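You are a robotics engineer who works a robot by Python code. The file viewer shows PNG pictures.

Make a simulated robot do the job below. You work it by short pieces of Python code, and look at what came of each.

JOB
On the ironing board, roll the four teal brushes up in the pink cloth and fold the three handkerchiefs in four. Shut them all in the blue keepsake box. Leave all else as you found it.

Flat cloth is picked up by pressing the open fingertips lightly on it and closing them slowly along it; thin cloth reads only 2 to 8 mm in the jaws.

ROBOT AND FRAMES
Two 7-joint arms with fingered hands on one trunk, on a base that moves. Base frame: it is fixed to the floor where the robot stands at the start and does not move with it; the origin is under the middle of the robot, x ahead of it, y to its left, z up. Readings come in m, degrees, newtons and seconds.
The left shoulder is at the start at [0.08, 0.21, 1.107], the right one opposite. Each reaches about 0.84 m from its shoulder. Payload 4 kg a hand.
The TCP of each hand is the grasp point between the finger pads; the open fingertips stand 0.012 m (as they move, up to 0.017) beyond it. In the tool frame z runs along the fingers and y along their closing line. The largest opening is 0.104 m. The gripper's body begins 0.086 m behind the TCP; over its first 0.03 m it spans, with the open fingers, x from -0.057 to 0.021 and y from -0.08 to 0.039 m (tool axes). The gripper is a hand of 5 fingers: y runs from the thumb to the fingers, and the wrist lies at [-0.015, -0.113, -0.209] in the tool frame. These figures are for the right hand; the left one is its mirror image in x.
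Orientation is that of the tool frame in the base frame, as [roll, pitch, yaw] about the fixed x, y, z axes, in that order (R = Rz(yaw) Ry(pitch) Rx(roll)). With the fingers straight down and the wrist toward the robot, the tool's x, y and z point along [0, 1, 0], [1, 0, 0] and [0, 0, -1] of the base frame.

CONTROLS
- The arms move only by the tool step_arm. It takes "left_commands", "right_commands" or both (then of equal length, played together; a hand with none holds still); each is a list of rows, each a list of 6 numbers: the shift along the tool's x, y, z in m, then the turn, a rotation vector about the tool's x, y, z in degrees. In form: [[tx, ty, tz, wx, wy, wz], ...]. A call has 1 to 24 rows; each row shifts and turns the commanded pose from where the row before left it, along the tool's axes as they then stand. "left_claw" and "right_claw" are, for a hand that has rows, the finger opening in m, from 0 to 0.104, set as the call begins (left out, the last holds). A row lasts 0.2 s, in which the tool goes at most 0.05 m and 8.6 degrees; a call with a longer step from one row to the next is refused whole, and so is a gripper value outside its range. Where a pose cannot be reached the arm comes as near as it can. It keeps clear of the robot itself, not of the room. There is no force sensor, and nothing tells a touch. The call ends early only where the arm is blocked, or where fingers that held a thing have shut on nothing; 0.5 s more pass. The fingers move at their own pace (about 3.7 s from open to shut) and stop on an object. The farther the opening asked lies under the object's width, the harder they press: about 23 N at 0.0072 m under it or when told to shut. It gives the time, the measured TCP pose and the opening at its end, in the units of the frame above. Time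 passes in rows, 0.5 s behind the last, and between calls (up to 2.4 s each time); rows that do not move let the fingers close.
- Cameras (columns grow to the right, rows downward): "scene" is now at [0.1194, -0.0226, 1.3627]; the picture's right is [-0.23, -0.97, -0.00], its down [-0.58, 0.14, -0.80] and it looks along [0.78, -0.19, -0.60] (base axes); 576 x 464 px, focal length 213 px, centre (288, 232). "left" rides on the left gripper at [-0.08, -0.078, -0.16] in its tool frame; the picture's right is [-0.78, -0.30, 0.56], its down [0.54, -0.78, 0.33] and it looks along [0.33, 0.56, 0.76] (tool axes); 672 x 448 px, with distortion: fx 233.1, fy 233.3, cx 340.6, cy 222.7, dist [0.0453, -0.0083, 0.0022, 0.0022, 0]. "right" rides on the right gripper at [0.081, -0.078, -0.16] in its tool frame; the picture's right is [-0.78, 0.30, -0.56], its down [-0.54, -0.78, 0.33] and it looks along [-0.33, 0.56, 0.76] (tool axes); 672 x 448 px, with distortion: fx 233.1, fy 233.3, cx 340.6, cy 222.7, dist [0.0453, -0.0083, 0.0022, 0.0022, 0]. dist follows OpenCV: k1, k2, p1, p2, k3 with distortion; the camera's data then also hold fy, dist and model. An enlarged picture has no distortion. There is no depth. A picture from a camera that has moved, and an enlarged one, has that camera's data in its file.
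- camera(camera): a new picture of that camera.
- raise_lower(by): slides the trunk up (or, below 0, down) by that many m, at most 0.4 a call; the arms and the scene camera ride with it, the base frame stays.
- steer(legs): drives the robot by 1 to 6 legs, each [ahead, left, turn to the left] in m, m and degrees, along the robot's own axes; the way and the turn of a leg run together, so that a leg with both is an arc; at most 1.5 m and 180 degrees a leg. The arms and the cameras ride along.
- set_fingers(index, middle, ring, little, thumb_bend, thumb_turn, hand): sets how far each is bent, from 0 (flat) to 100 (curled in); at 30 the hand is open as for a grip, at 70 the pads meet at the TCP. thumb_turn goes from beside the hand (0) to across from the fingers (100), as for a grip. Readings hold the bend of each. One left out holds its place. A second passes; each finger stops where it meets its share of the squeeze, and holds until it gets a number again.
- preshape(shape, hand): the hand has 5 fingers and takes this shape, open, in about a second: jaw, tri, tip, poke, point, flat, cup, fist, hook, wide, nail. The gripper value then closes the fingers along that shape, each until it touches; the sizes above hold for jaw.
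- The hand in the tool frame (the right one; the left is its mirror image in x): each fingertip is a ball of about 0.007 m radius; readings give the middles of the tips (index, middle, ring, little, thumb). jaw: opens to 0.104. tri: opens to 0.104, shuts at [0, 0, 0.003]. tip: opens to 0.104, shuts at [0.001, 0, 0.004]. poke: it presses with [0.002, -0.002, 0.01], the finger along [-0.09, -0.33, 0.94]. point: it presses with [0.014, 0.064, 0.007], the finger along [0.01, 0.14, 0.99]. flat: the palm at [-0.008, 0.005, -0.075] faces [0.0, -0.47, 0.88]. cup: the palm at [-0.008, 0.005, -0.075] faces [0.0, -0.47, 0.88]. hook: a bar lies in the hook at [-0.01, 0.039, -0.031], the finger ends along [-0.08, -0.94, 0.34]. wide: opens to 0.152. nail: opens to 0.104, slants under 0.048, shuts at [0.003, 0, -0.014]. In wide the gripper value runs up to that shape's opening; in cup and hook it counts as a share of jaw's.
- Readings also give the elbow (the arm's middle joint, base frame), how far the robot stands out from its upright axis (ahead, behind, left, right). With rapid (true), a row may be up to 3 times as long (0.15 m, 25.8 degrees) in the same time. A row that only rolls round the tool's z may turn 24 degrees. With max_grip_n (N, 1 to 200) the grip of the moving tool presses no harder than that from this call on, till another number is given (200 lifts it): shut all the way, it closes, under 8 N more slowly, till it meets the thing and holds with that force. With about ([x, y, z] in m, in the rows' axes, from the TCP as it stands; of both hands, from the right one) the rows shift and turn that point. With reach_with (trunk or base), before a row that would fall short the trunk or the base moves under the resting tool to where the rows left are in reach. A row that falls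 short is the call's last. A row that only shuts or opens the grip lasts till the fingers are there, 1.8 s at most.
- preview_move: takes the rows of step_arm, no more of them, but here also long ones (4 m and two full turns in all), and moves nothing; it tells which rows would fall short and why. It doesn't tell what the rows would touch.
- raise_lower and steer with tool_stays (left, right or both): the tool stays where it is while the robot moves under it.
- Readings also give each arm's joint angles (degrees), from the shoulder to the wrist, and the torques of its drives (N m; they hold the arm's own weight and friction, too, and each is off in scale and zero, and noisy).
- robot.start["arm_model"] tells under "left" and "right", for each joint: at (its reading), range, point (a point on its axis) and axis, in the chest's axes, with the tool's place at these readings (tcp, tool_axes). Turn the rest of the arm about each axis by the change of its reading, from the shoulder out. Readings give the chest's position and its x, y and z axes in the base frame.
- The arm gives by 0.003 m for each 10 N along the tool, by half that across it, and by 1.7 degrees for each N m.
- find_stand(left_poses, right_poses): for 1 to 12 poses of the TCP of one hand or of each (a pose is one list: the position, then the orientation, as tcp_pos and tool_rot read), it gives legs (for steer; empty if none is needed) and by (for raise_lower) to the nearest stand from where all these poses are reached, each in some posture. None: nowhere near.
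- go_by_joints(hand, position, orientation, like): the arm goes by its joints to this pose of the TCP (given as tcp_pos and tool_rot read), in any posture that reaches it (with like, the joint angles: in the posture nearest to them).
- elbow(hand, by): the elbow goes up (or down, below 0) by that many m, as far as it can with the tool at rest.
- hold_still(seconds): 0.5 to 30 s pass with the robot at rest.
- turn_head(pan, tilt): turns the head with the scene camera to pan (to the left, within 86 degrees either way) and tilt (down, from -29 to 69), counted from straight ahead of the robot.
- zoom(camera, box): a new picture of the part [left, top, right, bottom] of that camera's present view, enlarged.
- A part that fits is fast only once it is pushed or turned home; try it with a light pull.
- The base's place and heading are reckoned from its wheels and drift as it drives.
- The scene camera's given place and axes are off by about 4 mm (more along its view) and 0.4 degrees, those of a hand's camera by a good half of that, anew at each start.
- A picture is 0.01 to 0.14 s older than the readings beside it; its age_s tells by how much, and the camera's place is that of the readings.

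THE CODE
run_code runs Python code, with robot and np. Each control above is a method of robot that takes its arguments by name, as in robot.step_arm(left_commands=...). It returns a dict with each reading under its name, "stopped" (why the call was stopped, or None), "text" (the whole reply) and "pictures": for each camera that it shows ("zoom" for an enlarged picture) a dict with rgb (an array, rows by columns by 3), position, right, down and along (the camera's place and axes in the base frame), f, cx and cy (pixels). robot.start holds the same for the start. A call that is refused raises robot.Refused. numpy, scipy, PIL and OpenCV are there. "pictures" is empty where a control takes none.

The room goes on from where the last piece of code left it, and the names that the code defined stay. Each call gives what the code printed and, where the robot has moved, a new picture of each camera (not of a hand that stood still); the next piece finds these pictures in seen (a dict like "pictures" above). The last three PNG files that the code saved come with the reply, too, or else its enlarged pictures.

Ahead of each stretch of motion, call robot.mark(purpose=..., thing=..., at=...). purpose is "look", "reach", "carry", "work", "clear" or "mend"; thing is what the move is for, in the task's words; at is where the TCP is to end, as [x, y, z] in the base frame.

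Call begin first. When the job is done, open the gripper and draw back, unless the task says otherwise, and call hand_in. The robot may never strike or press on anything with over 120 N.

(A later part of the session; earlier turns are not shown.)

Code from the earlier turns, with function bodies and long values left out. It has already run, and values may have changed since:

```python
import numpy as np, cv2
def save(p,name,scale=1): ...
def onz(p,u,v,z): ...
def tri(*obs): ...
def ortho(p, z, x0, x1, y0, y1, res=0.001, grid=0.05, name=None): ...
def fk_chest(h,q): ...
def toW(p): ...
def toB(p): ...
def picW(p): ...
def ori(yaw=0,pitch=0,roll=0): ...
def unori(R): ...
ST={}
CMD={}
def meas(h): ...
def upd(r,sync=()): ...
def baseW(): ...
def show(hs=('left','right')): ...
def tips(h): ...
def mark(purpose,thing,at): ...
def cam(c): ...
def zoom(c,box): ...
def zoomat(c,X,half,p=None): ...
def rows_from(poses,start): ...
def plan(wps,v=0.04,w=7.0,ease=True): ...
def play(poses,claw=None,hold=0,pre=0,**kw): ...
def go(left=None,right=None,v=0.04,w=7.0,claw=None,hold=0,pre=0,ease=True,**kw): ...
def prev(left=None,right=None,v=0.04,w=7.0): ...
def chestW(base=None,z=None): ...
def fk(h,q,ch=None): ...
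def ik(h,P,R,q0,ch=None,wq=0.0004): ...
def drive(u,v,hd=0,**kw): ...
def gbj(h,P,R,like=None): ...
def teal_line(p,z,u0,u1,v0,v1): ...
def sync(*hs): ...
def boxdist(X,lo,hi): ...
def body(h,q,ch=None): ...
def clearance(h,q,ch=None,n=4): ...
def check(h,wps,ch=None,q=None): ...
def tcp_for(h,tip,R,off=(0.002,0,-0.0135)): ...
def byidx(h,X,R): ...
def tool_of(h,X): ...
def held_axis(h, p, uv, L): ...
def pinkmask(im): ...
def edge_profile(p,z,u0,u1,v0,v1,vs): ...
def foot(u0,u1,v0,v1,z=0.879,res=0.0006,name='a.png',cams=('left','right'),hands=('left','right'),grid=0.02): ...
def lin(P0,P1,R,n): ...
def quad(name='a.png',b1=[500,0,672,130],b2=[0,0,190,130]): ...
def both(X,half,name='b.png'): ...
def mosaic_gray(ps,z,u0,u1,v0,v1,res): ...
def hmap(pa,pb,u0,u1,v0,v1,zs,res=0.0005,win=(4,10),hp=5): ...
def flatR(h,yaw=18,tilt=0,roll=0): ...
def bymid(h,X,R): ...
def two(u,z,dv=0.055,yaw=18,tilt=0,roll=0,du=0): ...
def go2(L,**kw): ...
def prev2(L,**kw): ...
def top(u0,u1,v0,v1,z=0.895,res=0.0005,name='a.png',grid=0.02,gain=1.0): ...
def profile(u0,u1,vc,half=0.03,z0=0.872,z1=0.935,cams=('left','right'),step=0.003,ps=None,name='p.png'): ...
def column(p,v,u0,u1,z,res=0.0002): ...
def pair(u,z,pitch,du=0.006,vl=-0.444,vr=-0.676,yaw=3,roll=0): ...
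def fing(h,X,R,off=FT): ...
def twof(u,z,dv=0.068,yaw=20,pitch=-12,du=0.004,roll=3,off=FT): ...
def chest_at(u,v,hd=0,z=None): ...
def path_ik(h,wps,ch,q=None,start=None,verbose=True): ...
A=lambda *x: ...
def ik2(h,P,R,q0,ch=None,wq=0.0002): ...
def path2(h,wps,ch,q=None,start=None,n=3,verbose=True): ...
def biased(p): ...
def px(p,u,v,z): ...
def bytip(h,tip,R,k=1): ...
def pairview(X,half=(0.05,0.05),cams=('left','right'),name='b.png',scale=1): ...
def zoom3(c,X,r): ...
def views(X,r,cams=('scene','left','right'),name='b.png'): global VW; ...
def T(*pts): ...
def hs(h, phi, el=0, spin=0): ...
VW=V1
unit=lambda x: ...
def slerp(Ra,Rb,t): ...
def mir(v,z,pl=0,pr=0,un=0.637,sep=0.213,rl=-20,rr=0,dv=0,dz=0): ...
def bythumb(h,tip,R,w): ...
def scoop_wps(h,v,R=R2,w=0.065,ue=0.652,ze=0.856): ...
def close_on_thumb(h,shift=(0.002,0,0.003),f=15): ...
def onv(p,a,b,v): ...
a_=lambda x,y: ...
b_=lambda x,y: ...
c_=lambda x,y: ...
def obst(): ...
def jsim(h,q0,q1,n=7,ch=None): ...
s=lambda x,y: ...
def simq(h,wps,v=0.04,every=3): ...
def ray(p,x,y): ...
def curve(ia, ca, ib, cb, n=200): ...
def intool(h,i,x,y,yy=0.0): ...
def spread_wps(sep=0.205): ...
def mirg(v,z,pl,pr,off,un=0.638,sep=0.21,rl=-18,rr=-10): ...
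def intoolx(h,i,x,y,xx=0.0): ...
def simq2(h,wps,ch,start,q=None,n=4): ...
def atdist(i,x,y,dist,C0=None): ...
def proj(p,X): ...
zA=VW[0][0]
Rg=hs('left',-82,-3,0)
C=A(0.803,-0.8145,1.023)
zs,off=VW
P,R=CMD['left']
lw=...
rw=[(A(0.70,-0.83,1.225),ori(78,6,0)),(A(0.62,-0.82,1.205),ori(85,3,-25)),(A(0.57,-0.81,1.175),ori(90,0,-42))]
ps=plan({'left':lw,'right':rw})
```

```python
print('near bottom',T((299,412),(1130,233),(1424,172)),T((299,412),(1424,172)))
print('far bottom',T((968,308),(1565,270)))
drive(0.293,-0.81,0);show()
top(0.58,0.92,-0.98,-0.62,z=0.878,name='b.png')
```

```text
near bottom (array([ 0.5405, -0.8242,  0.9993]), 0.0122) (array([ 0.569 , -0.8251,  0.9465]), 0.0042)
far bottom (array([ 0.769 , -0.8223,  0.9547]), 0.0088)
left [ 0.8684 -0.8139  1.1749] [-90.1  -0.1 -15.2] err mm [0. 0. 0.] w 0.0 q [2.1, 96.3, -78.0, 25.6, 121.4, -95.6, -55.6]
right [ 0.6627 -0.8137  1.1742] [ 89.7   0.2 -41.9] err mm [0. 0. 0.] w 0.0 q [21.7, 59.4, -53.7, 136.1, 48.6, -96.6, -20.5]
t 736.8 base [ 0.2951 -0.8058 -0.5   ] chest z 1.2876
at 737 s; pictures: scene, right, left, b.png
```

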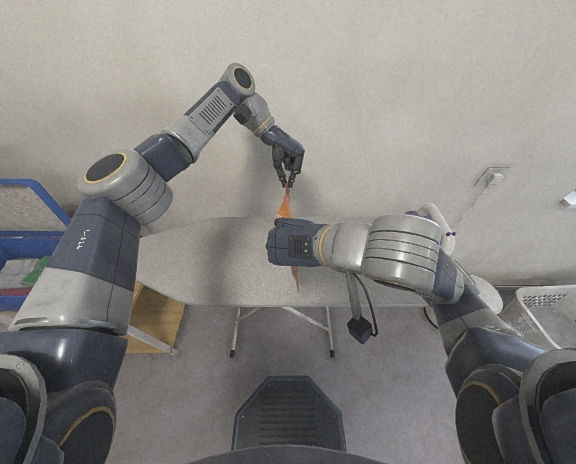

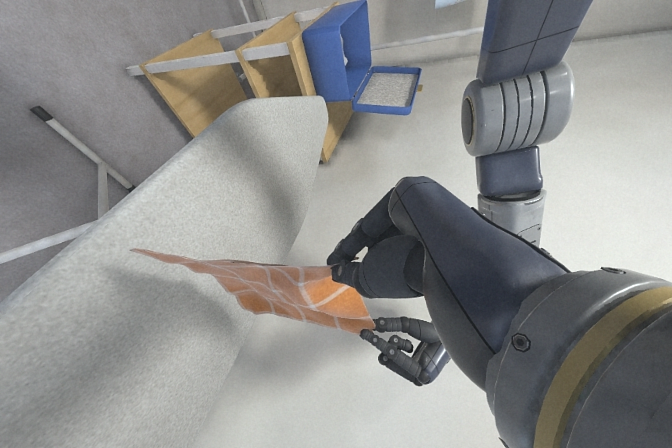

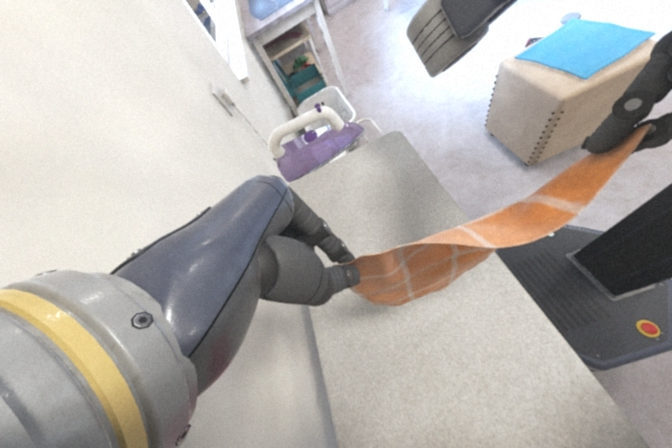

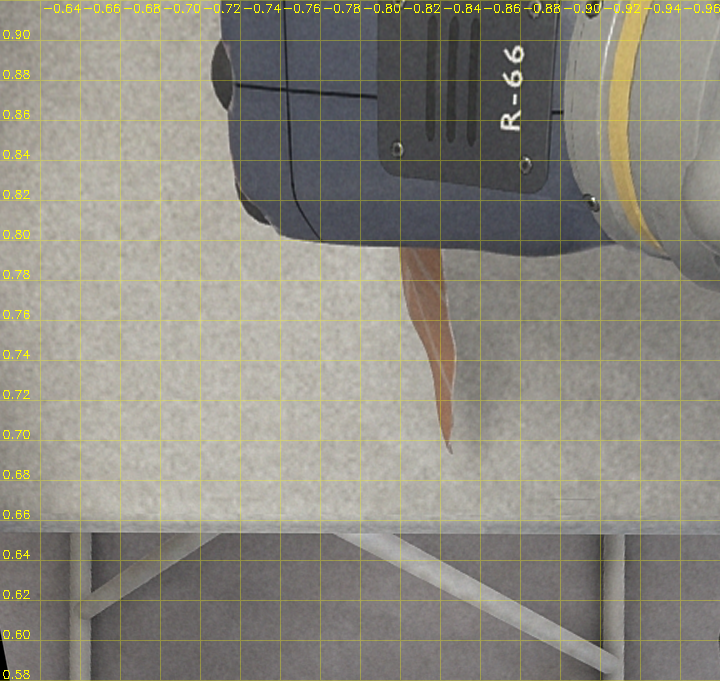

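```python
V0=-0.045
def miro(v,z,pl,pr,un=0.64,sep=0.217,rl=-15,rr=-42):
    return (A(un+sep,v+V0,z),ori(-90,pl,rl)),(A(un,v+V0,z),ori(90,pr,rr))
L=[miro(-0.768,1.135,0,0,un=0.642,sep=0.215),miro(-0.755,1.095,3,-5),miro(-0.665,1.03,5,-8),miro(-0.575,0.99,6,-10)]
rr=prev2(L,v=0.022)
simq('left',[a for a,b in L]);simq('right',[b for a,b in L])
if 'every row is in reach' in rr['text']:
    mark('work','orange handkerchief',L[-1][0][0])
    go2(L,v=0.02,hold=1);show()
    foot(0.58,0.92,-0.89,-0.56,name='a.png',hands=(),cams=('left','right'))
    top(0.58,0.92,-0.92,-0.52,z=0.88,name='b.png')
```

```text
15 rows; every row is in reach
left fingertips at the last pose, as now bent (base frame): [[0.789, -0.705, 0.988], [0.816, -0.694, 1.045], [0.834, -0.695, 1.046], [0.847, -0.695, 1.048], [0.792, -0.692, 0.986]]
right fingertips at the last pose, as now bent (base frame): [[0.578, -0.678, 0.986], [0.543, -0.67, 1.039], [0.551, -0.671, 1.056], [0.558, -0.669, 1.067], [0.582, -0.684, 0.993]]
   [  4.  94. -78.  29. 121. -93. -55.] 0.0 [ 0.673 -0.556  1.306]
   [ 14.  83. -79.  38. 120. -86. -63.] 0.0 [ 0.66  -0.505  1.246]
   [ 24.  77. -80.  34. 119. -91. -77.] 0.0 [ 0.635 -0.46   1.217]
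   [ 26.  76. -81.  28. 119. -94. -84.] 0.0 [ 0.629 -0.451  1.212]
  worst (0.121, 'wrist', 'wall')
   [ 24.  56. -58. 138.  45. -95. -21.] 0.0 [ 0.589 -1.127  1.111]
   [ 21.  44. -83. 132.  19. -89. -20.] 0.0 [ 0.56  -1.108  1.072]
   [ -4.  45. -81. 110.   9. -83. -10.] 0.0 [ 0.585 -1.02   1.074]
   [-14.  48. -78.  99.   8. -80.  -7.] 0.0 [ 0.591 -0.978  1.082]
  worst (0.128, 'hand', 'board')
left [ 0.8568 -0.6203  0.9909] [-90.1   6.1 -15.2] err mm [-0.2 -0.3  0.9] w 0.0 q [25.9, 75.8, -79.4, 29.3, 117.6, -94.5, -83.6]
right [ 0.6401 -0.6205  0.9905] [ 90.1 -10.  -41.9] err mm [ 0.1 -0.5  0.5] w 0.0 q [-14.8, 46.9, -77.1, 99.6, 8.1, -80.9, -7.6]
t 743.3 base [ 0.295  -0.8058 -0.5   ] chest z 1.2873
at 744 s; pictures: scene, right, left, a.png, b.png
```

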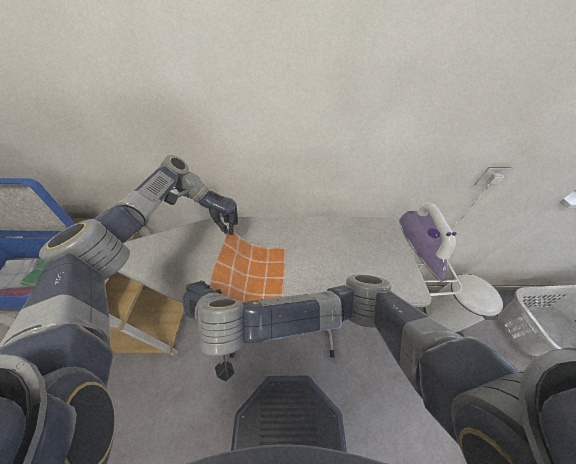

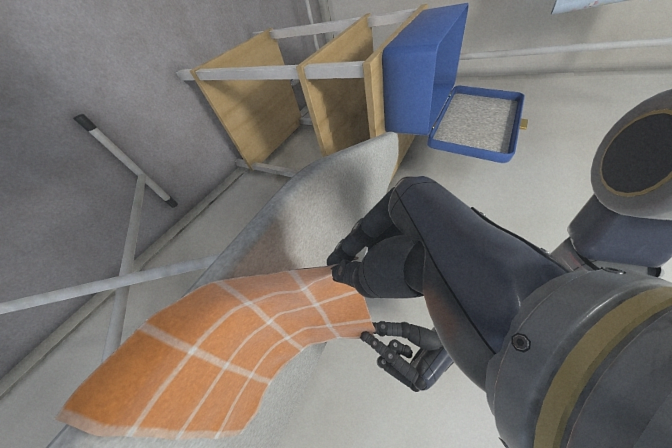

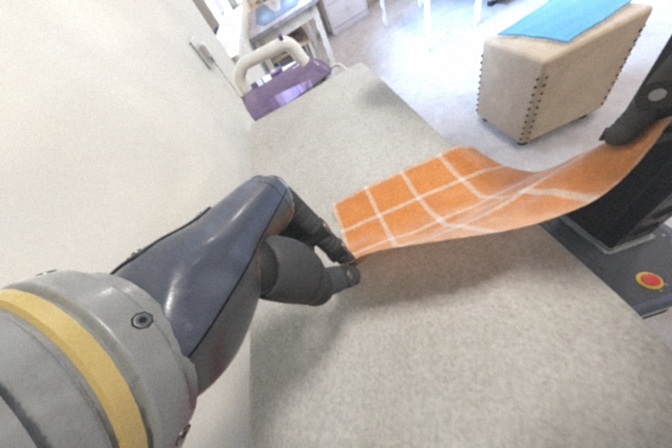

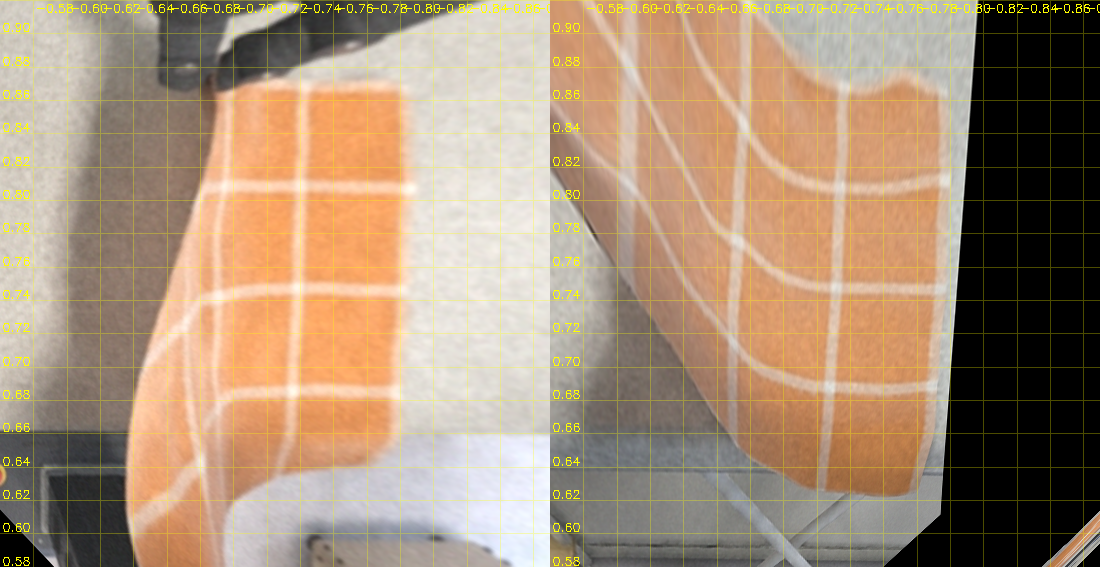

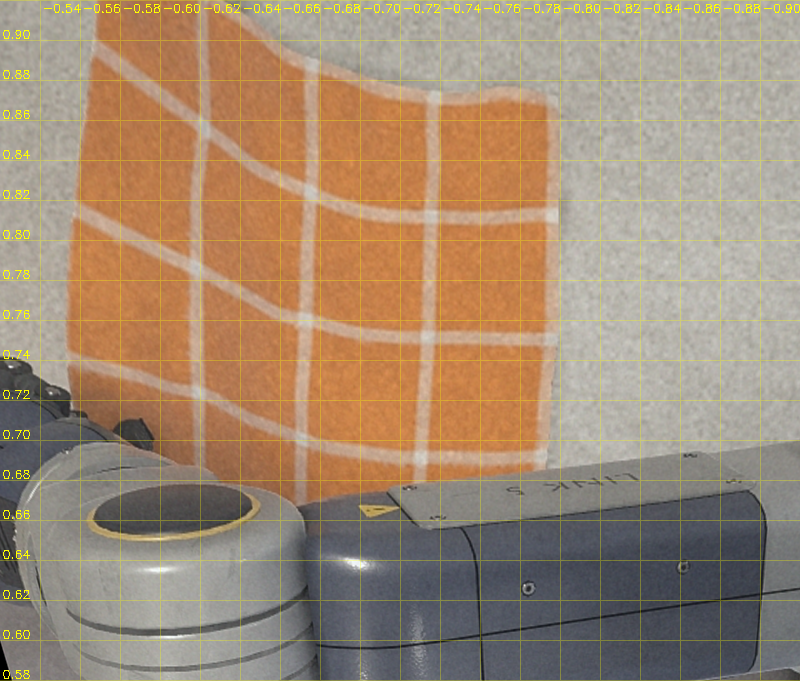

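```python
Rl=ori(-45,-22,-8);Rr=ori(86,40,-35)
L=[((A(0.857,-0.675,0.985),ori(-90,-5,-15)),(A(0.640,-0.675,0.983),ori(90,5,-42))),
   ((A(0.859,-0.735,0.958),ori(-72,-16,-13)),(A(0.640,-0.73,0.955),ori(88,22,-40))),
   ((A(0.860,-0.776,0.920),ori(-48,-22,-8)),(A(0.640,-0.768,0.916),ori(87,35,-37))),
   ((A(0.859,-0.785,0.899),Rl),(A(0.640,-0.779,0.896),Rr))]
vv=[0.018,0.018,0.016,0.008]
rr=prev2(L,v=vv,w=6)
simq('left',[a for a,b in L],every=4);simq('right',[b for a,b in L])
if 'every row is in reach' in rr['text']:
    mark('work','orange handkerchief',L[-1][0][0])
    go2(L,v=vv,w=6);show()
    top(0.58,0.92,-0.92,-0.52,z=0.882,name='b.png')
    views(A(0.75,-0.75,0.90),np.array([0.13,0.06,0.03]),name='a.png')
```

```text
16 rows; every row is in reach
left fingertips at the last pose, as now bent (base frame): [[0.778, -0.868, 0.894], [0.802, -0.869, 0.954], [0.816, -0.858, 0.957], [0.826, -0.851, 0.961], [0.771, -0.858, 0.899]]
right fingertips at the last pose, as now bent (base frame): [[0.562, -0.833, 0.894], [0.528, -0.868, 0.935], [0.535, -0.882, 0.945], [0.542, -0.889, 0.953], [0.567, -0.842, 0.895]]
   [ 24.  76. -81.  31. 116. -92. -80.] 0.0 [ 0.633 -0.458  1.213]
   [ 15.  78. -89.  43. 106. -75. -44.] 0.0 [ 0.653 -0.498  1.224]
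   [  9.  77. -98.  47.  95. -62.  -7.] 0.0 [ 0.661 -0.528  1.221]
   [  8.  75. -98.  45.  94. -60.  -5.] 0.0 [ 0.66  -0.535  1.213]
  worst (0.034, 'hand', 'board')
   [-10.  44. -80. 103.   6. -78.  -8.] 0.0 [ 0.58  -0.998  1.07 ]
   [  36.   37. -113.  117.   -9.  -50.    2.] 0.0 [ 0.514 -1.136  1.053]
   [  86.   37. -145.  109.  -50.   -3.   39.] 0.0007 [ 0.375 -1.205  1.057]
   [  75.   44. -145.   99.   43.   21.  -41.] 0.0048 [ 0.417 -1.227  1.082]
  worst (0.017, 'hand', 'board')
left [ 0.8586 -0.785   0.8992] [-45.1 -22.2  -7.8] err mm [-0.4  0.   0.2] w 0.0 q [8.2, 75.8, -99.3, 46.2, 94.6, -59.3, -4.8]
right [ 0.64   -0.7789  0.8969] [ 85.9  40.  -35.3] err mm [-0.   0.1  0.9] w 0.0 q [-0.1, -25.6, -8.9, 99.3, 91.4, -49.0, -132.1]
t 750.7 base [ 0.295  -0.8058 -0.5   ] chest z 1.2871
offsets [   0  576 1248]
at 751 s; pictures: scene, right, left, b.png, a.png
```

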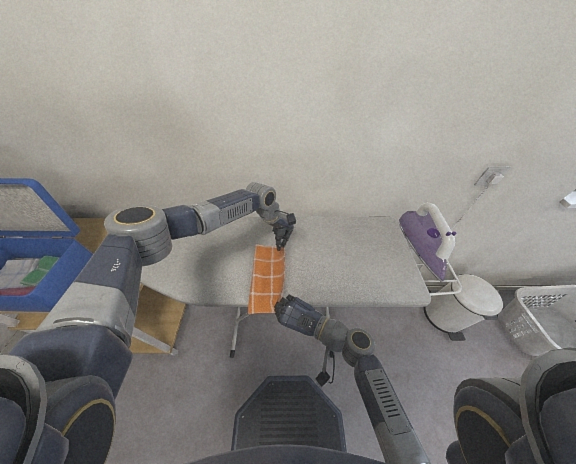

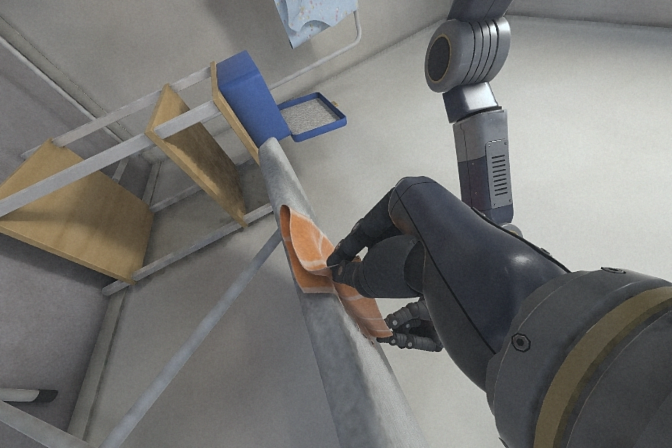

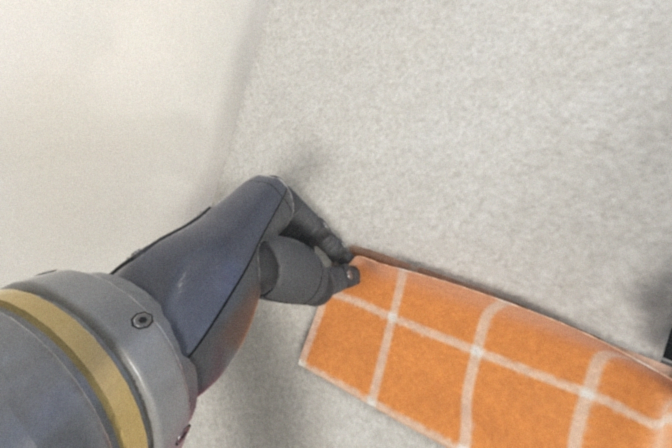

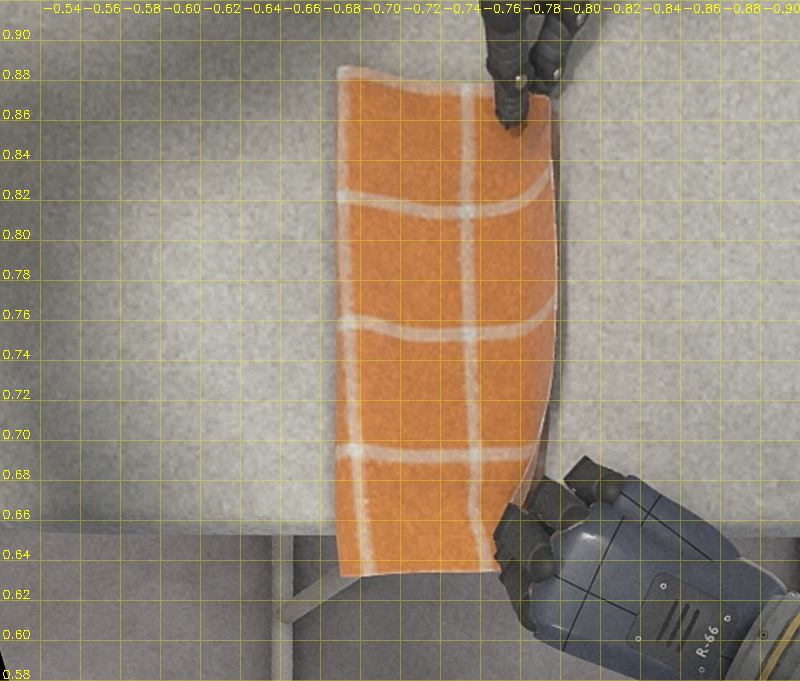

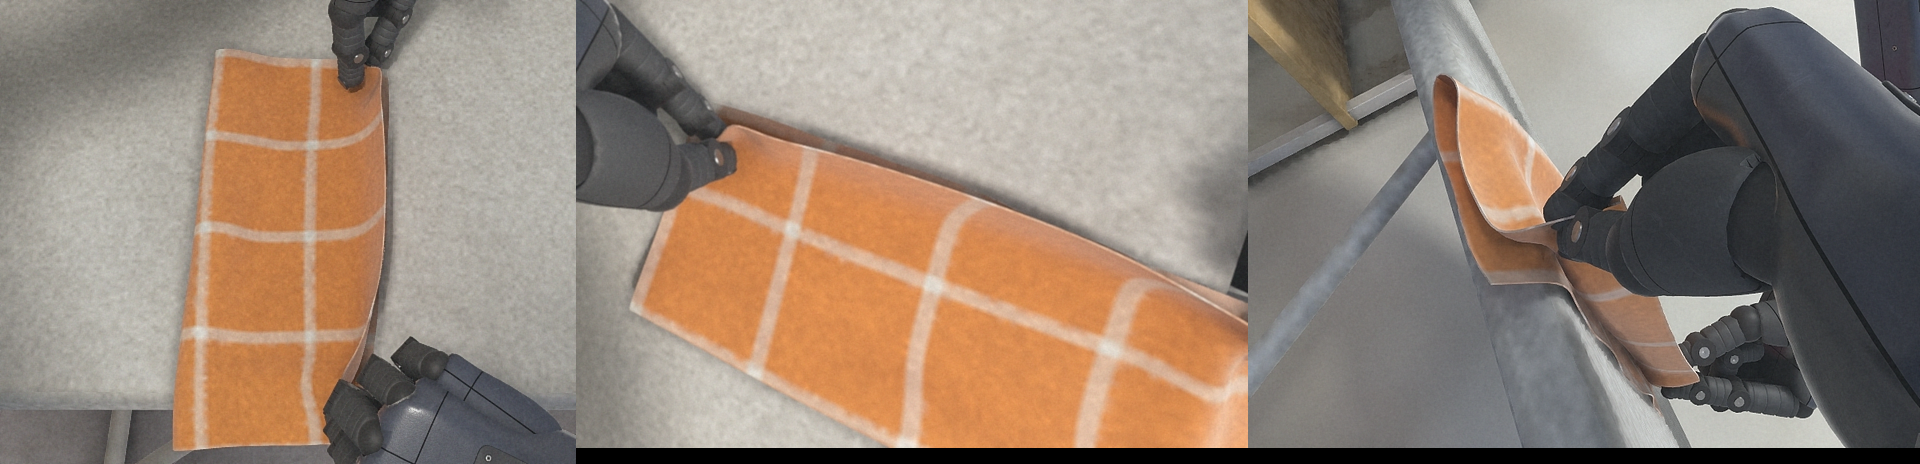

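```python
L=[((A(0.859,-0.768,0.925),ori(-46,-20,-8)),(A(0.640,-0.755,0.925),ori(86,36,-35))),
   ((A(0.859,-0.752,0.932),ori(-46,-18,-8)),(A(0.640,-0.735,0.932),ori(86,33,-35))),
   ((A(0.859,-0.768,0.912),Rl),(A(0.639,-0.751,0.910),ori(86,38,-35))),
   ((A(0.858,-0.775,0.899),Rl),(A(0.639,-0.757,0.896),Rr))]
rr=prev2(L,v=0.011,w=5)
if 'every row is in reach' in rr['text']:
    mark('mend','orange handkerchief',L[-1][0][0])
    go2(L,v=0.011,w=5);show()
    top(0.58,0.92,-0.92,-0.52,z=0.882,name='b.png')
    views(A(0.75,-0.75,0.90),np.array([0.13,0.06,0.03]),name='a.png')
```

```text
11 rows; every row is in reach
left fingertips at the last pose, as now bent (base frame): [[0.778, -0.858, 0.894], [0.803, -0.859, 0.954], [0.817, -0.848, 0.957], [0.826, -0.841, 0.961], [0.772, -0.848, 0.899]]
right fingertips at the last pose, as now bent (base frame): [[0.562, -0.813, 0.894], [0.529, -0.846, 0.935], [0.537, -0.86, 0.945], [0.543, -0.868, 0.953], [0.568, -0.821, 0.895]]
left [ 0.8586 -0.7744  0.8996] [-45. -22.  -8.] err mm [0.6 0.6 0.6] w 0.0 q [10.0, 76.0, -100.2, 47.4, 95.4, -58.8, -5.4]
right [ 0.639  -0.7568  0.896 ] [ 86.4  39.9 -35.3] err mm [-0.   0.2  0. ] w 0.0 q [-1.9, -24.4, -12.4, 98.2, 91.7, -44.2, -132.6]
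t 753.4 base [ 0.295  -0.8058 -0.5   ] chest z 1.2884
offsets [   0  576 1248]
at 754 s; pictures: scene, right, left, b.png, a.png
```

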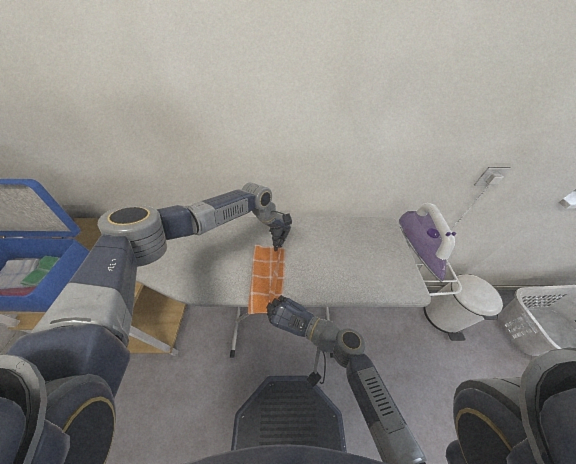

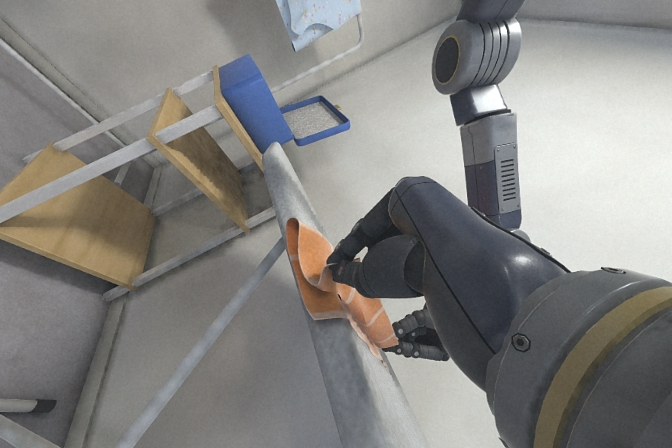

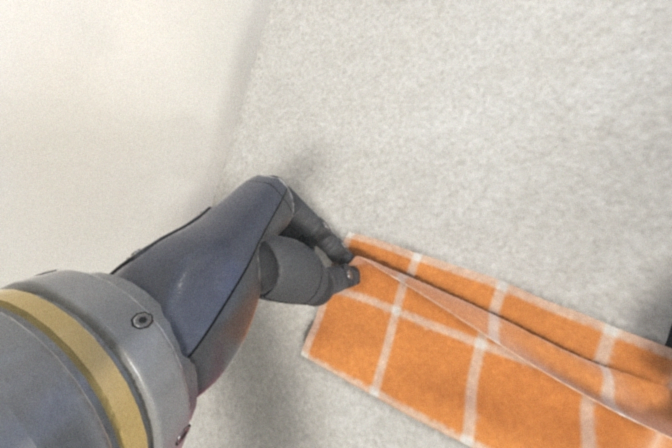

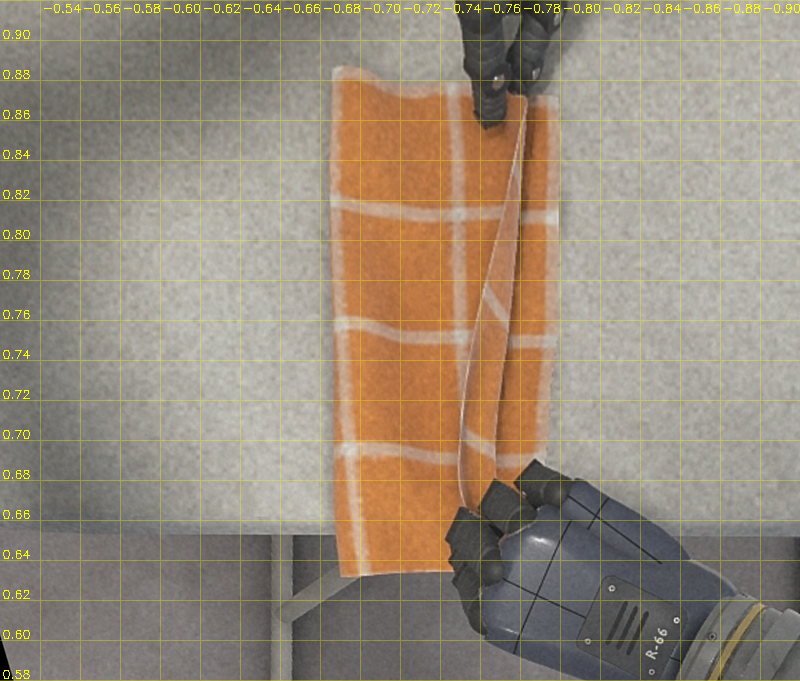

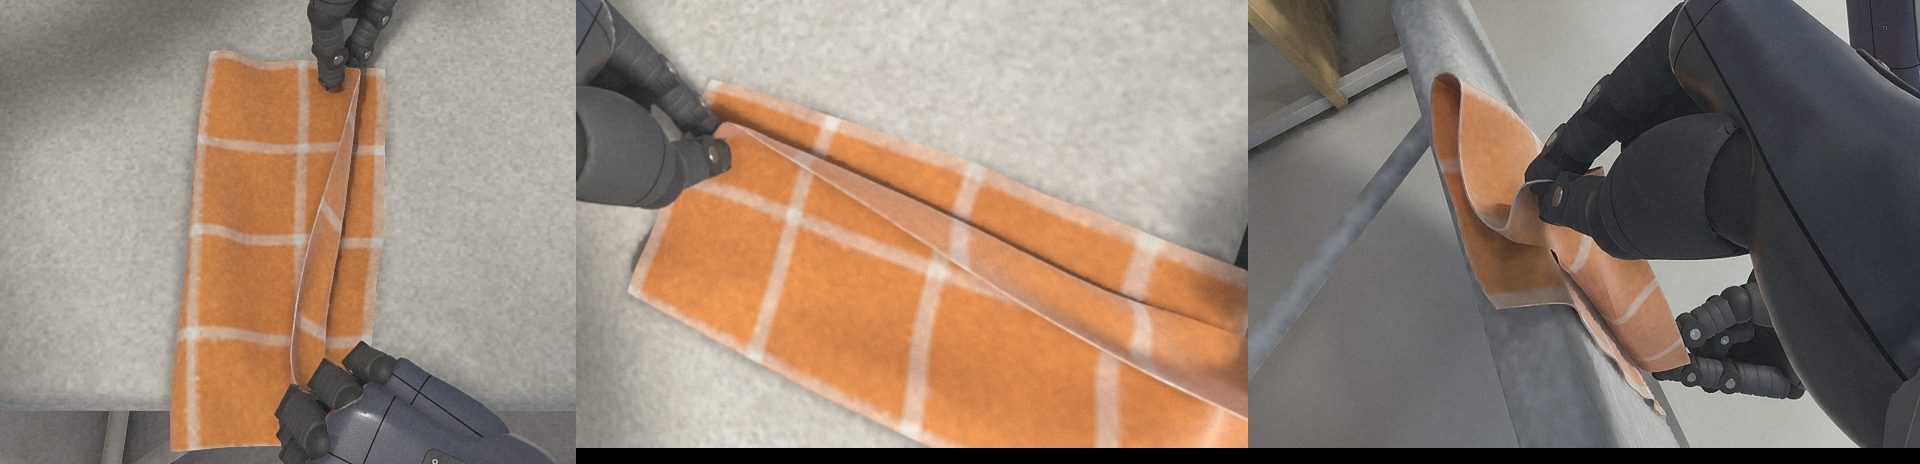

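```python
L=[((A(0.859,-0.755,0.935),ori(-50,-18,-8)),(A(0.639,-0.742,0.935),ori(86,32,-35))),
   ((A(0.859,-0.70,0.978),ori(-62,-8,-10)),(A(0.639,-0.695,0.976),ori(87,18,-36))),
   ((A(0.859,-0.665,0.987),ori(-66,-3,-11)),(A(0.639,-0.66,0.985),ori(87,10,-36)))]
L2=[((A(0.859,-0.727,0.960),ori(-60,-16,-10)),(A(0.639,-0.717,0.957),ori(87,26,-35))),
    ((A(0.859,-0.767,0.920),ori(-48,-22,-8)),(A(0.639,-0.750,0.916),ori(86,39,-33))),
    ((A(0.858,-0.777,0.899),Rl),(A(0.638,-0.761,0.895),ori(86,43,-32)))]
rr=prev2(L+L2,v=0.016,w=5);simq('right',[b for a,b in L+L2])
if 'every row is in reach' in rr['text']:
    go2(L,v=0.018,w=5);show()
    top(0.58,0.92,-0.92,-0.52,z=0.882,name='b.png')
    views(A(0.75,-0.72,0.93),np.array([0.13,0.07,0.05]),name='a.png')
```

```text
20 rows; every row is in reach
left fingertips at the last pose, as now bent (base frame): [[0.778, -0.86, 0.894], [0.802, -0.861, 0.953], [0.816, -0.85, 0.957], [0.826, -0.843, 0.961], [0.771, -0.85, 0.899]]
right fingertips at the last pose, as now bent (base frame): [[0.561, -0.816, 0.893], [0.53, -0.853, 0.933], [0.538, -0.867, 0.942], [0.545, -0.875, 0.949], [0.567, -0.825, 0.893]]
   [  -3.  -24.  -13.  103.   84.  -42. -124.] 0.0 [ 0.231 -1.025  1.024]
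   [  5. -12. -46. 116.  14. -46. -63.] 0.0 [ 0.295 -1.021  0.998]
   [ -5. -13. -34. 115.  20. -43. -66.] 0.0 [ 0.291 -1.032  1.   ]
   [  -2.  -23.  -12.  100.   87.  -46. -125.] 0.0 [ 0.235 -1.021  1.021]
   [   0.  -23.  -11.   96.   93.  -50. -130.] 0.0 [ 0.237 -1.017  1.02 ]
  worst (0.019, 'hand', 'board')
left [ 0.8588 -0.6645  0.9871] [-66.   -2.9 -11.2] err mm [-0.2  0.5  0.1] w 0.0 q [35.6, 76.7, -87.8, 59.2, 109.4, -67.5, -45.9]
right [ 0.6396 -0.6599  0.9849] [ 87.   10.  -36.1] err mm [ 0.6  0.1 -0.1] w 0.0 q [-6.1, 7.2, -53.5, 112.5, -2.3, -59.2, -34.0]
t 756.6 base [ 0.295  -0.8058 -0.5   ] chest z 1.2877
offsets [   0  576 1248]
at 757 s; pictures: scene, right, left, b.png, a.png
```

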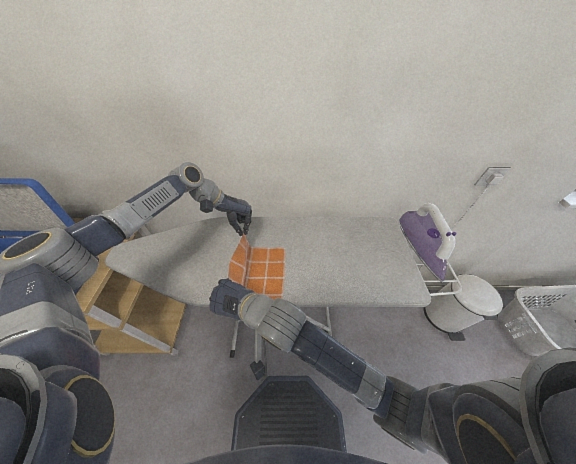

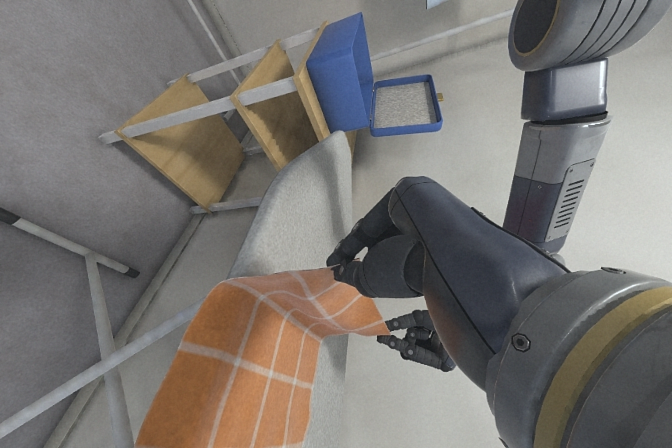

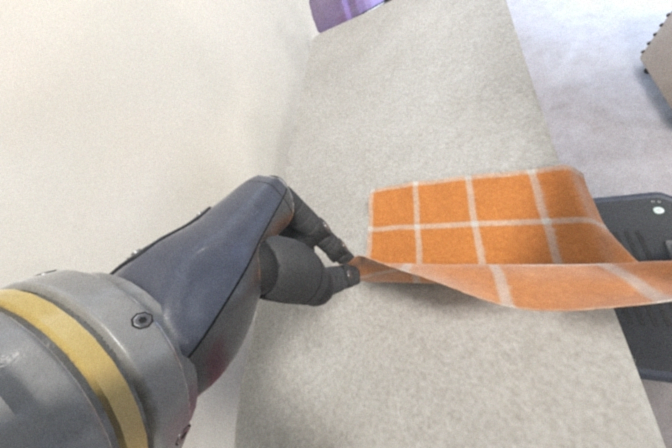

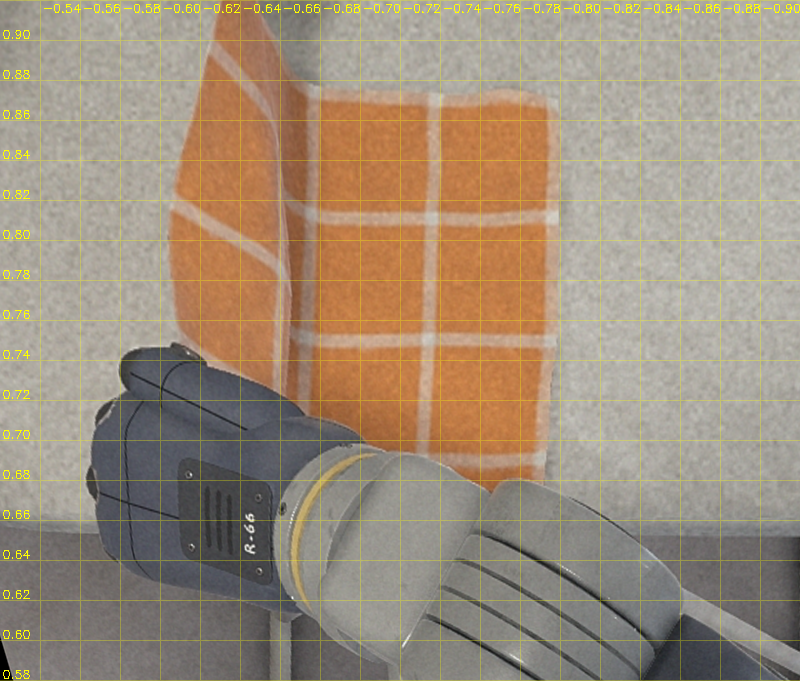

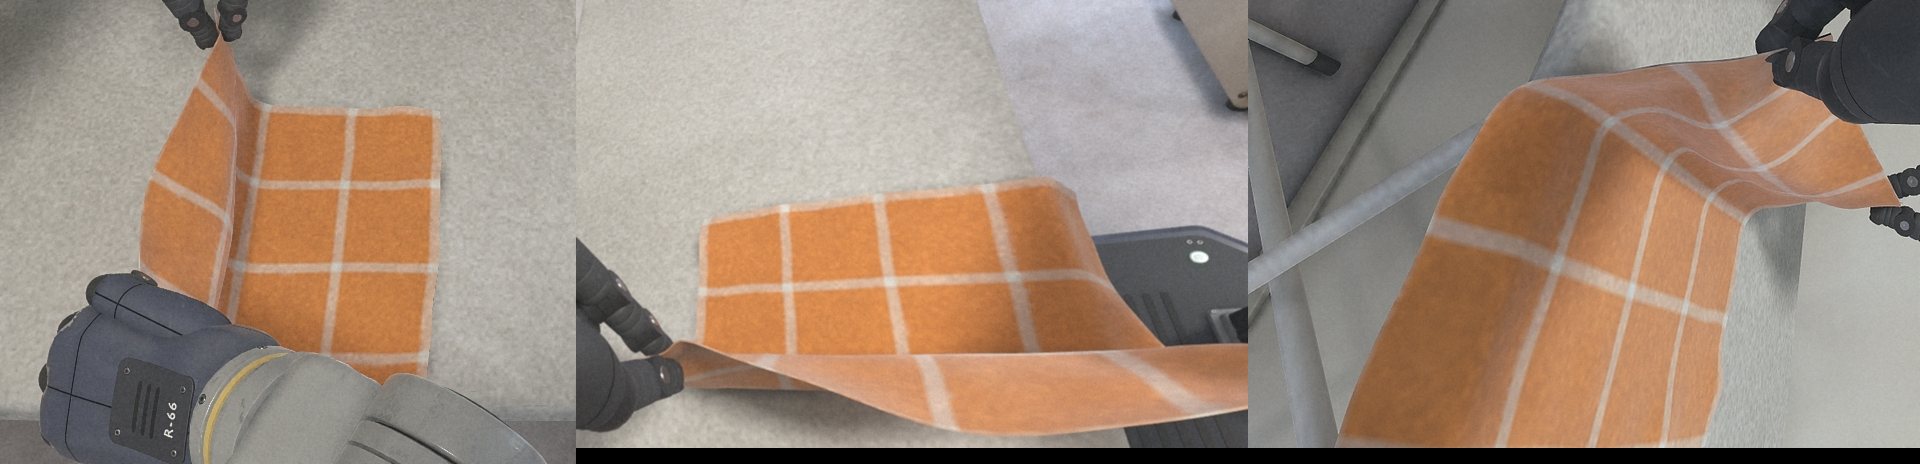

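```python
Rl=ori(-52,-22,-8);Rr=ori(88,38,-42)
L2=[((A(0.861,-0.695,0.978),ori(-68,-10,-11)),(A(0.637,-0.69,0.975),ori(88,18,-44))),
    ((A(0.861,-0.73,0.958),ori(-64,-16,-10)),(A(0.637,-0.72,0.955),ori(88,26,-44))),
    ((A(0.861,-0.768,0.920),ori(-55,-22,-8)),(A(0.637,-0.753,0.916),ori(88,35,-43))),
    ((A(0.861,-0.779,0.899),Rl),(A(0.637,-0.765,0.896),Rr))]
vv=[0.016,0.016,0.016,0.008]
rr=prev2(L2,v=vv,w=5);simq('right',[b for a,b in L2])
if 'every row is in reach' in rr['text']:
    mark('work','orange handkerchief',L2[-1][0][0])
    go2(L2,v=vv,w=5);show()
    top(0.58,0.92,-0.92,-0.52,z=0.882,name='b.png')
    views(A(0.75,-0.75,0.90),np.array([0.13,0.06,0.03]),name='a.png')
```

```text
13 rows; every row is in reach
left fingertips at the last pose, as now bent (base frame): [[0.78, -0.863, 0.895], [0.805, -0.866, 0.954], [0.82, -0.857, 0.957], [0.83, -0.851, 0.961], [0.775, -0.851, 0.899]]
right fingertips at the last pose, as now bent (base frame): [[0.56, -0.821, 0.894], [0.522, -0.851, 0.934], [0.528, -0.864, 0.945], [0.533, -0.872, 0.954], [0.566, -0.829, 0.897]]
   [ -5.   2. -53. 114.  -4. -54. -38.] 0.0 [ 0.373 -1.029  0.988]
   [-22. -21. -16. 113.  36. -24. -84.] 0.0 [ 0.257 -1.065  1.016]
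   [ -14.  -26.   -6.   98.  102.  -37. -144.] 0.0 [ 0.226 -1.05   1.028]
  worst (0.024, 'hand', 'board')
left [ 0.8614 -0.7793  0.8996] [-52.  -21.8  -8.1] err mm [ 0.4 -0.3  0.6] w 0.0 q [7.6, 75.6, -98.7, 43.4, 97.7, -60.7, -14.9]
right [ 0.637  -0.7653  0.8959] [ 88.  38. -42.] err mm [ 0.  -0.3 -0.1] w 0.0 q [-27.5, -26.1, 0.5, 98.8, 109.5, -30.4, -147.2]
t 760.3 base [ 0.295  -0.8058 -0.5   ] chest z 1.2878
offsets [   0  576 1248]
at 760 s; pictures: scene, right, left, b.png, a.png
```

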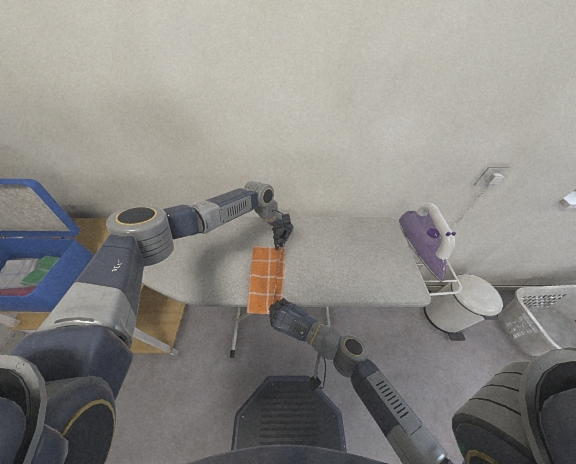

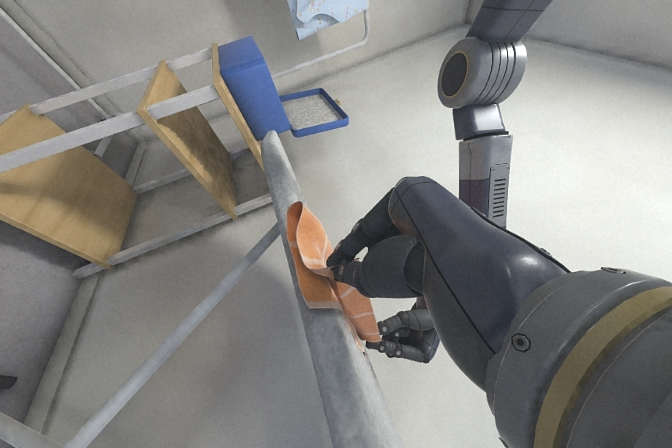

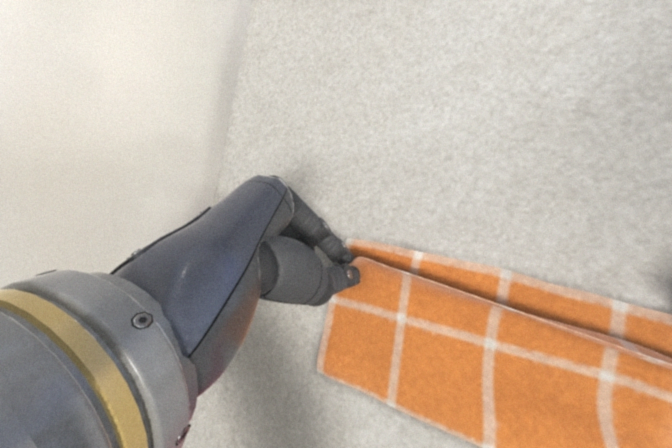

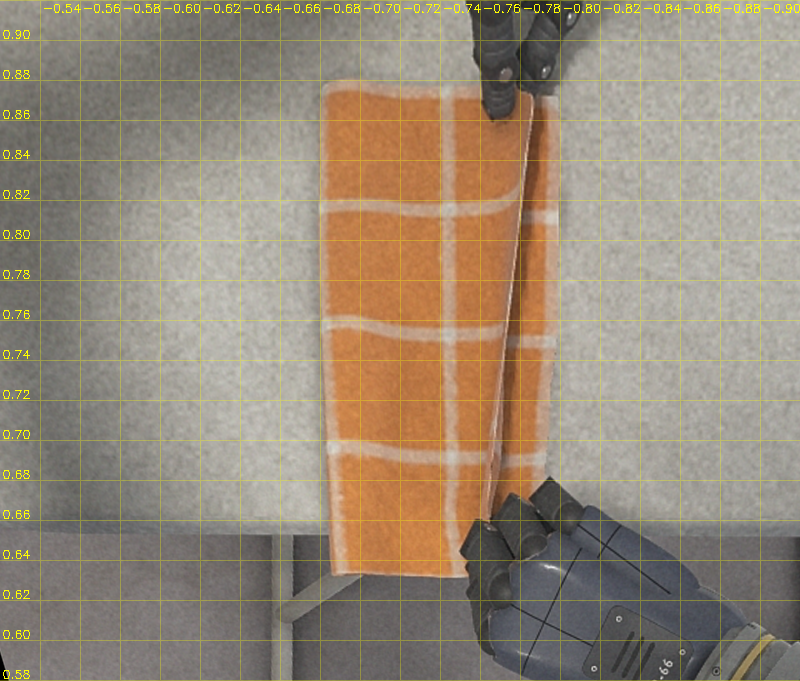

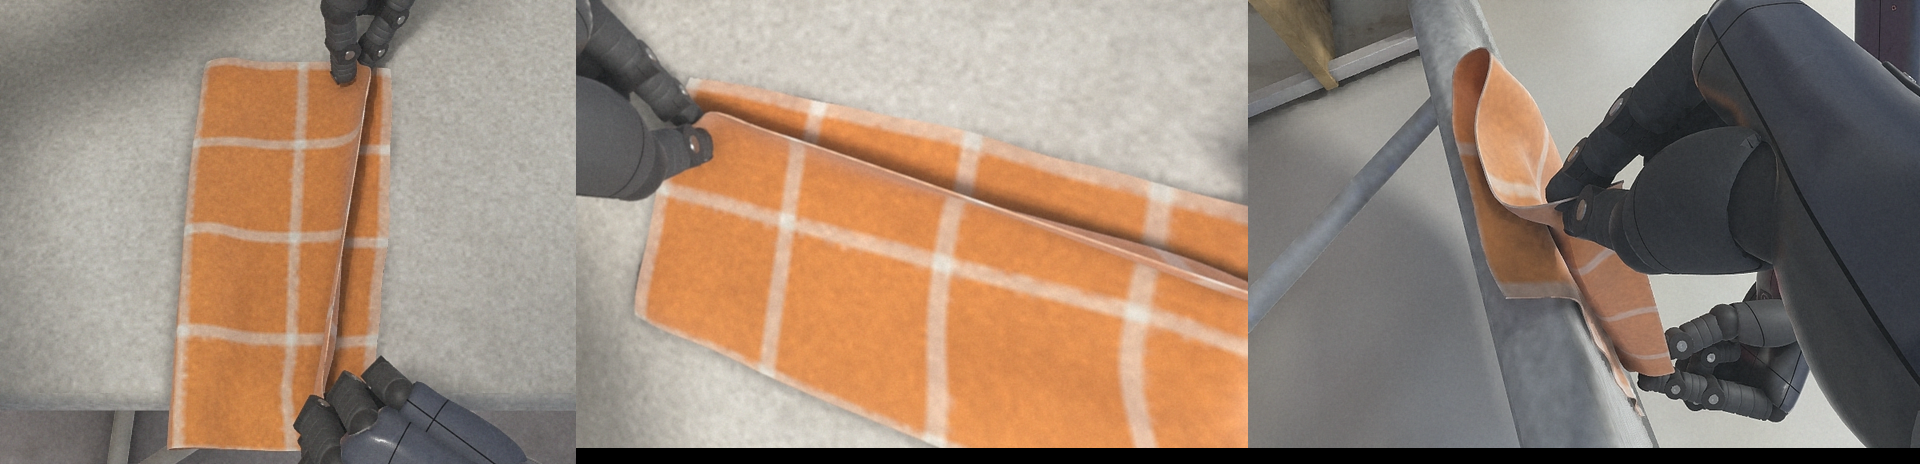

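```python
mark('clear','orange handkerchief',A(0.62,-0.85,0.93))
L=[((A(0.868,-0.795,0.925),ori(-50,-18,-6)),(A(0.630,-0.805,0.905),ori(87,38,-38))),((A(0.864,-0.79,0.955),ori(-42,-10,-3)),(A(0.622,-0.845,0.93),ori(84,33,-25)))]
play({'left':lin(CMD['left'][0],A(0.865,-0.788,0.905),Rl,4),'right':lin(CMD['right'][0],A(0.635,-0.776,0.899),Rr,4)},claw={'left':0.028,'right':0.024})
rr=prev2(L,v=0.013)
go2(L,v=0.013);show()
top(0.58,0.92,-0.92,-0.52,z=0.882,name='b.png')
views(A(0.75,-0.75,0.89),np.array([0.13,0.06,0.03]),name='a.png')
```

```text
8 rows; every row is in reach
left fingertips at the last pose, as now bent (base frame): [[0.797, -0.886, 0.948], [0.794, -0.867, 1.003], [0.805, -0.854, 1.01], [0.814, -0.845, 1.016], [0.768, -0.854, 0.956]]
right fingertips at the last pose, as now bent (base frame): [[0.541, -0.884, 0.938], [0.518, -0.926, 0.968], [0.527, -0.94, 0.978], [0.534, -0.948, 0.988], [0.534, -0.917, 0.917]]
left [ 0.8642 -0.7898  0.956 ] [-42.1 -10.2  -3. ] err mm [0.2 0.2 1. ] w 0.0304 q [18.0, 82.9, -102.4, 66.7, 86.6, -48.8, 9.7]
right [ 0.6214 -0.8457  0.9297] [ 83.8  32.9 -25. ] err mm [-0.6 -0.7 -0.3] w 0.0236 q [-43.1, -32.5, 29.0, 113.2, 88.2, -47.1, -104.4]
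t 763.5 base [ 0.295  -0.8058 -0.5   ] chest z 1.2876
offsets [   0  576 1248]
at 764 s; pictures: scene, right, left, b.png, a.png
```

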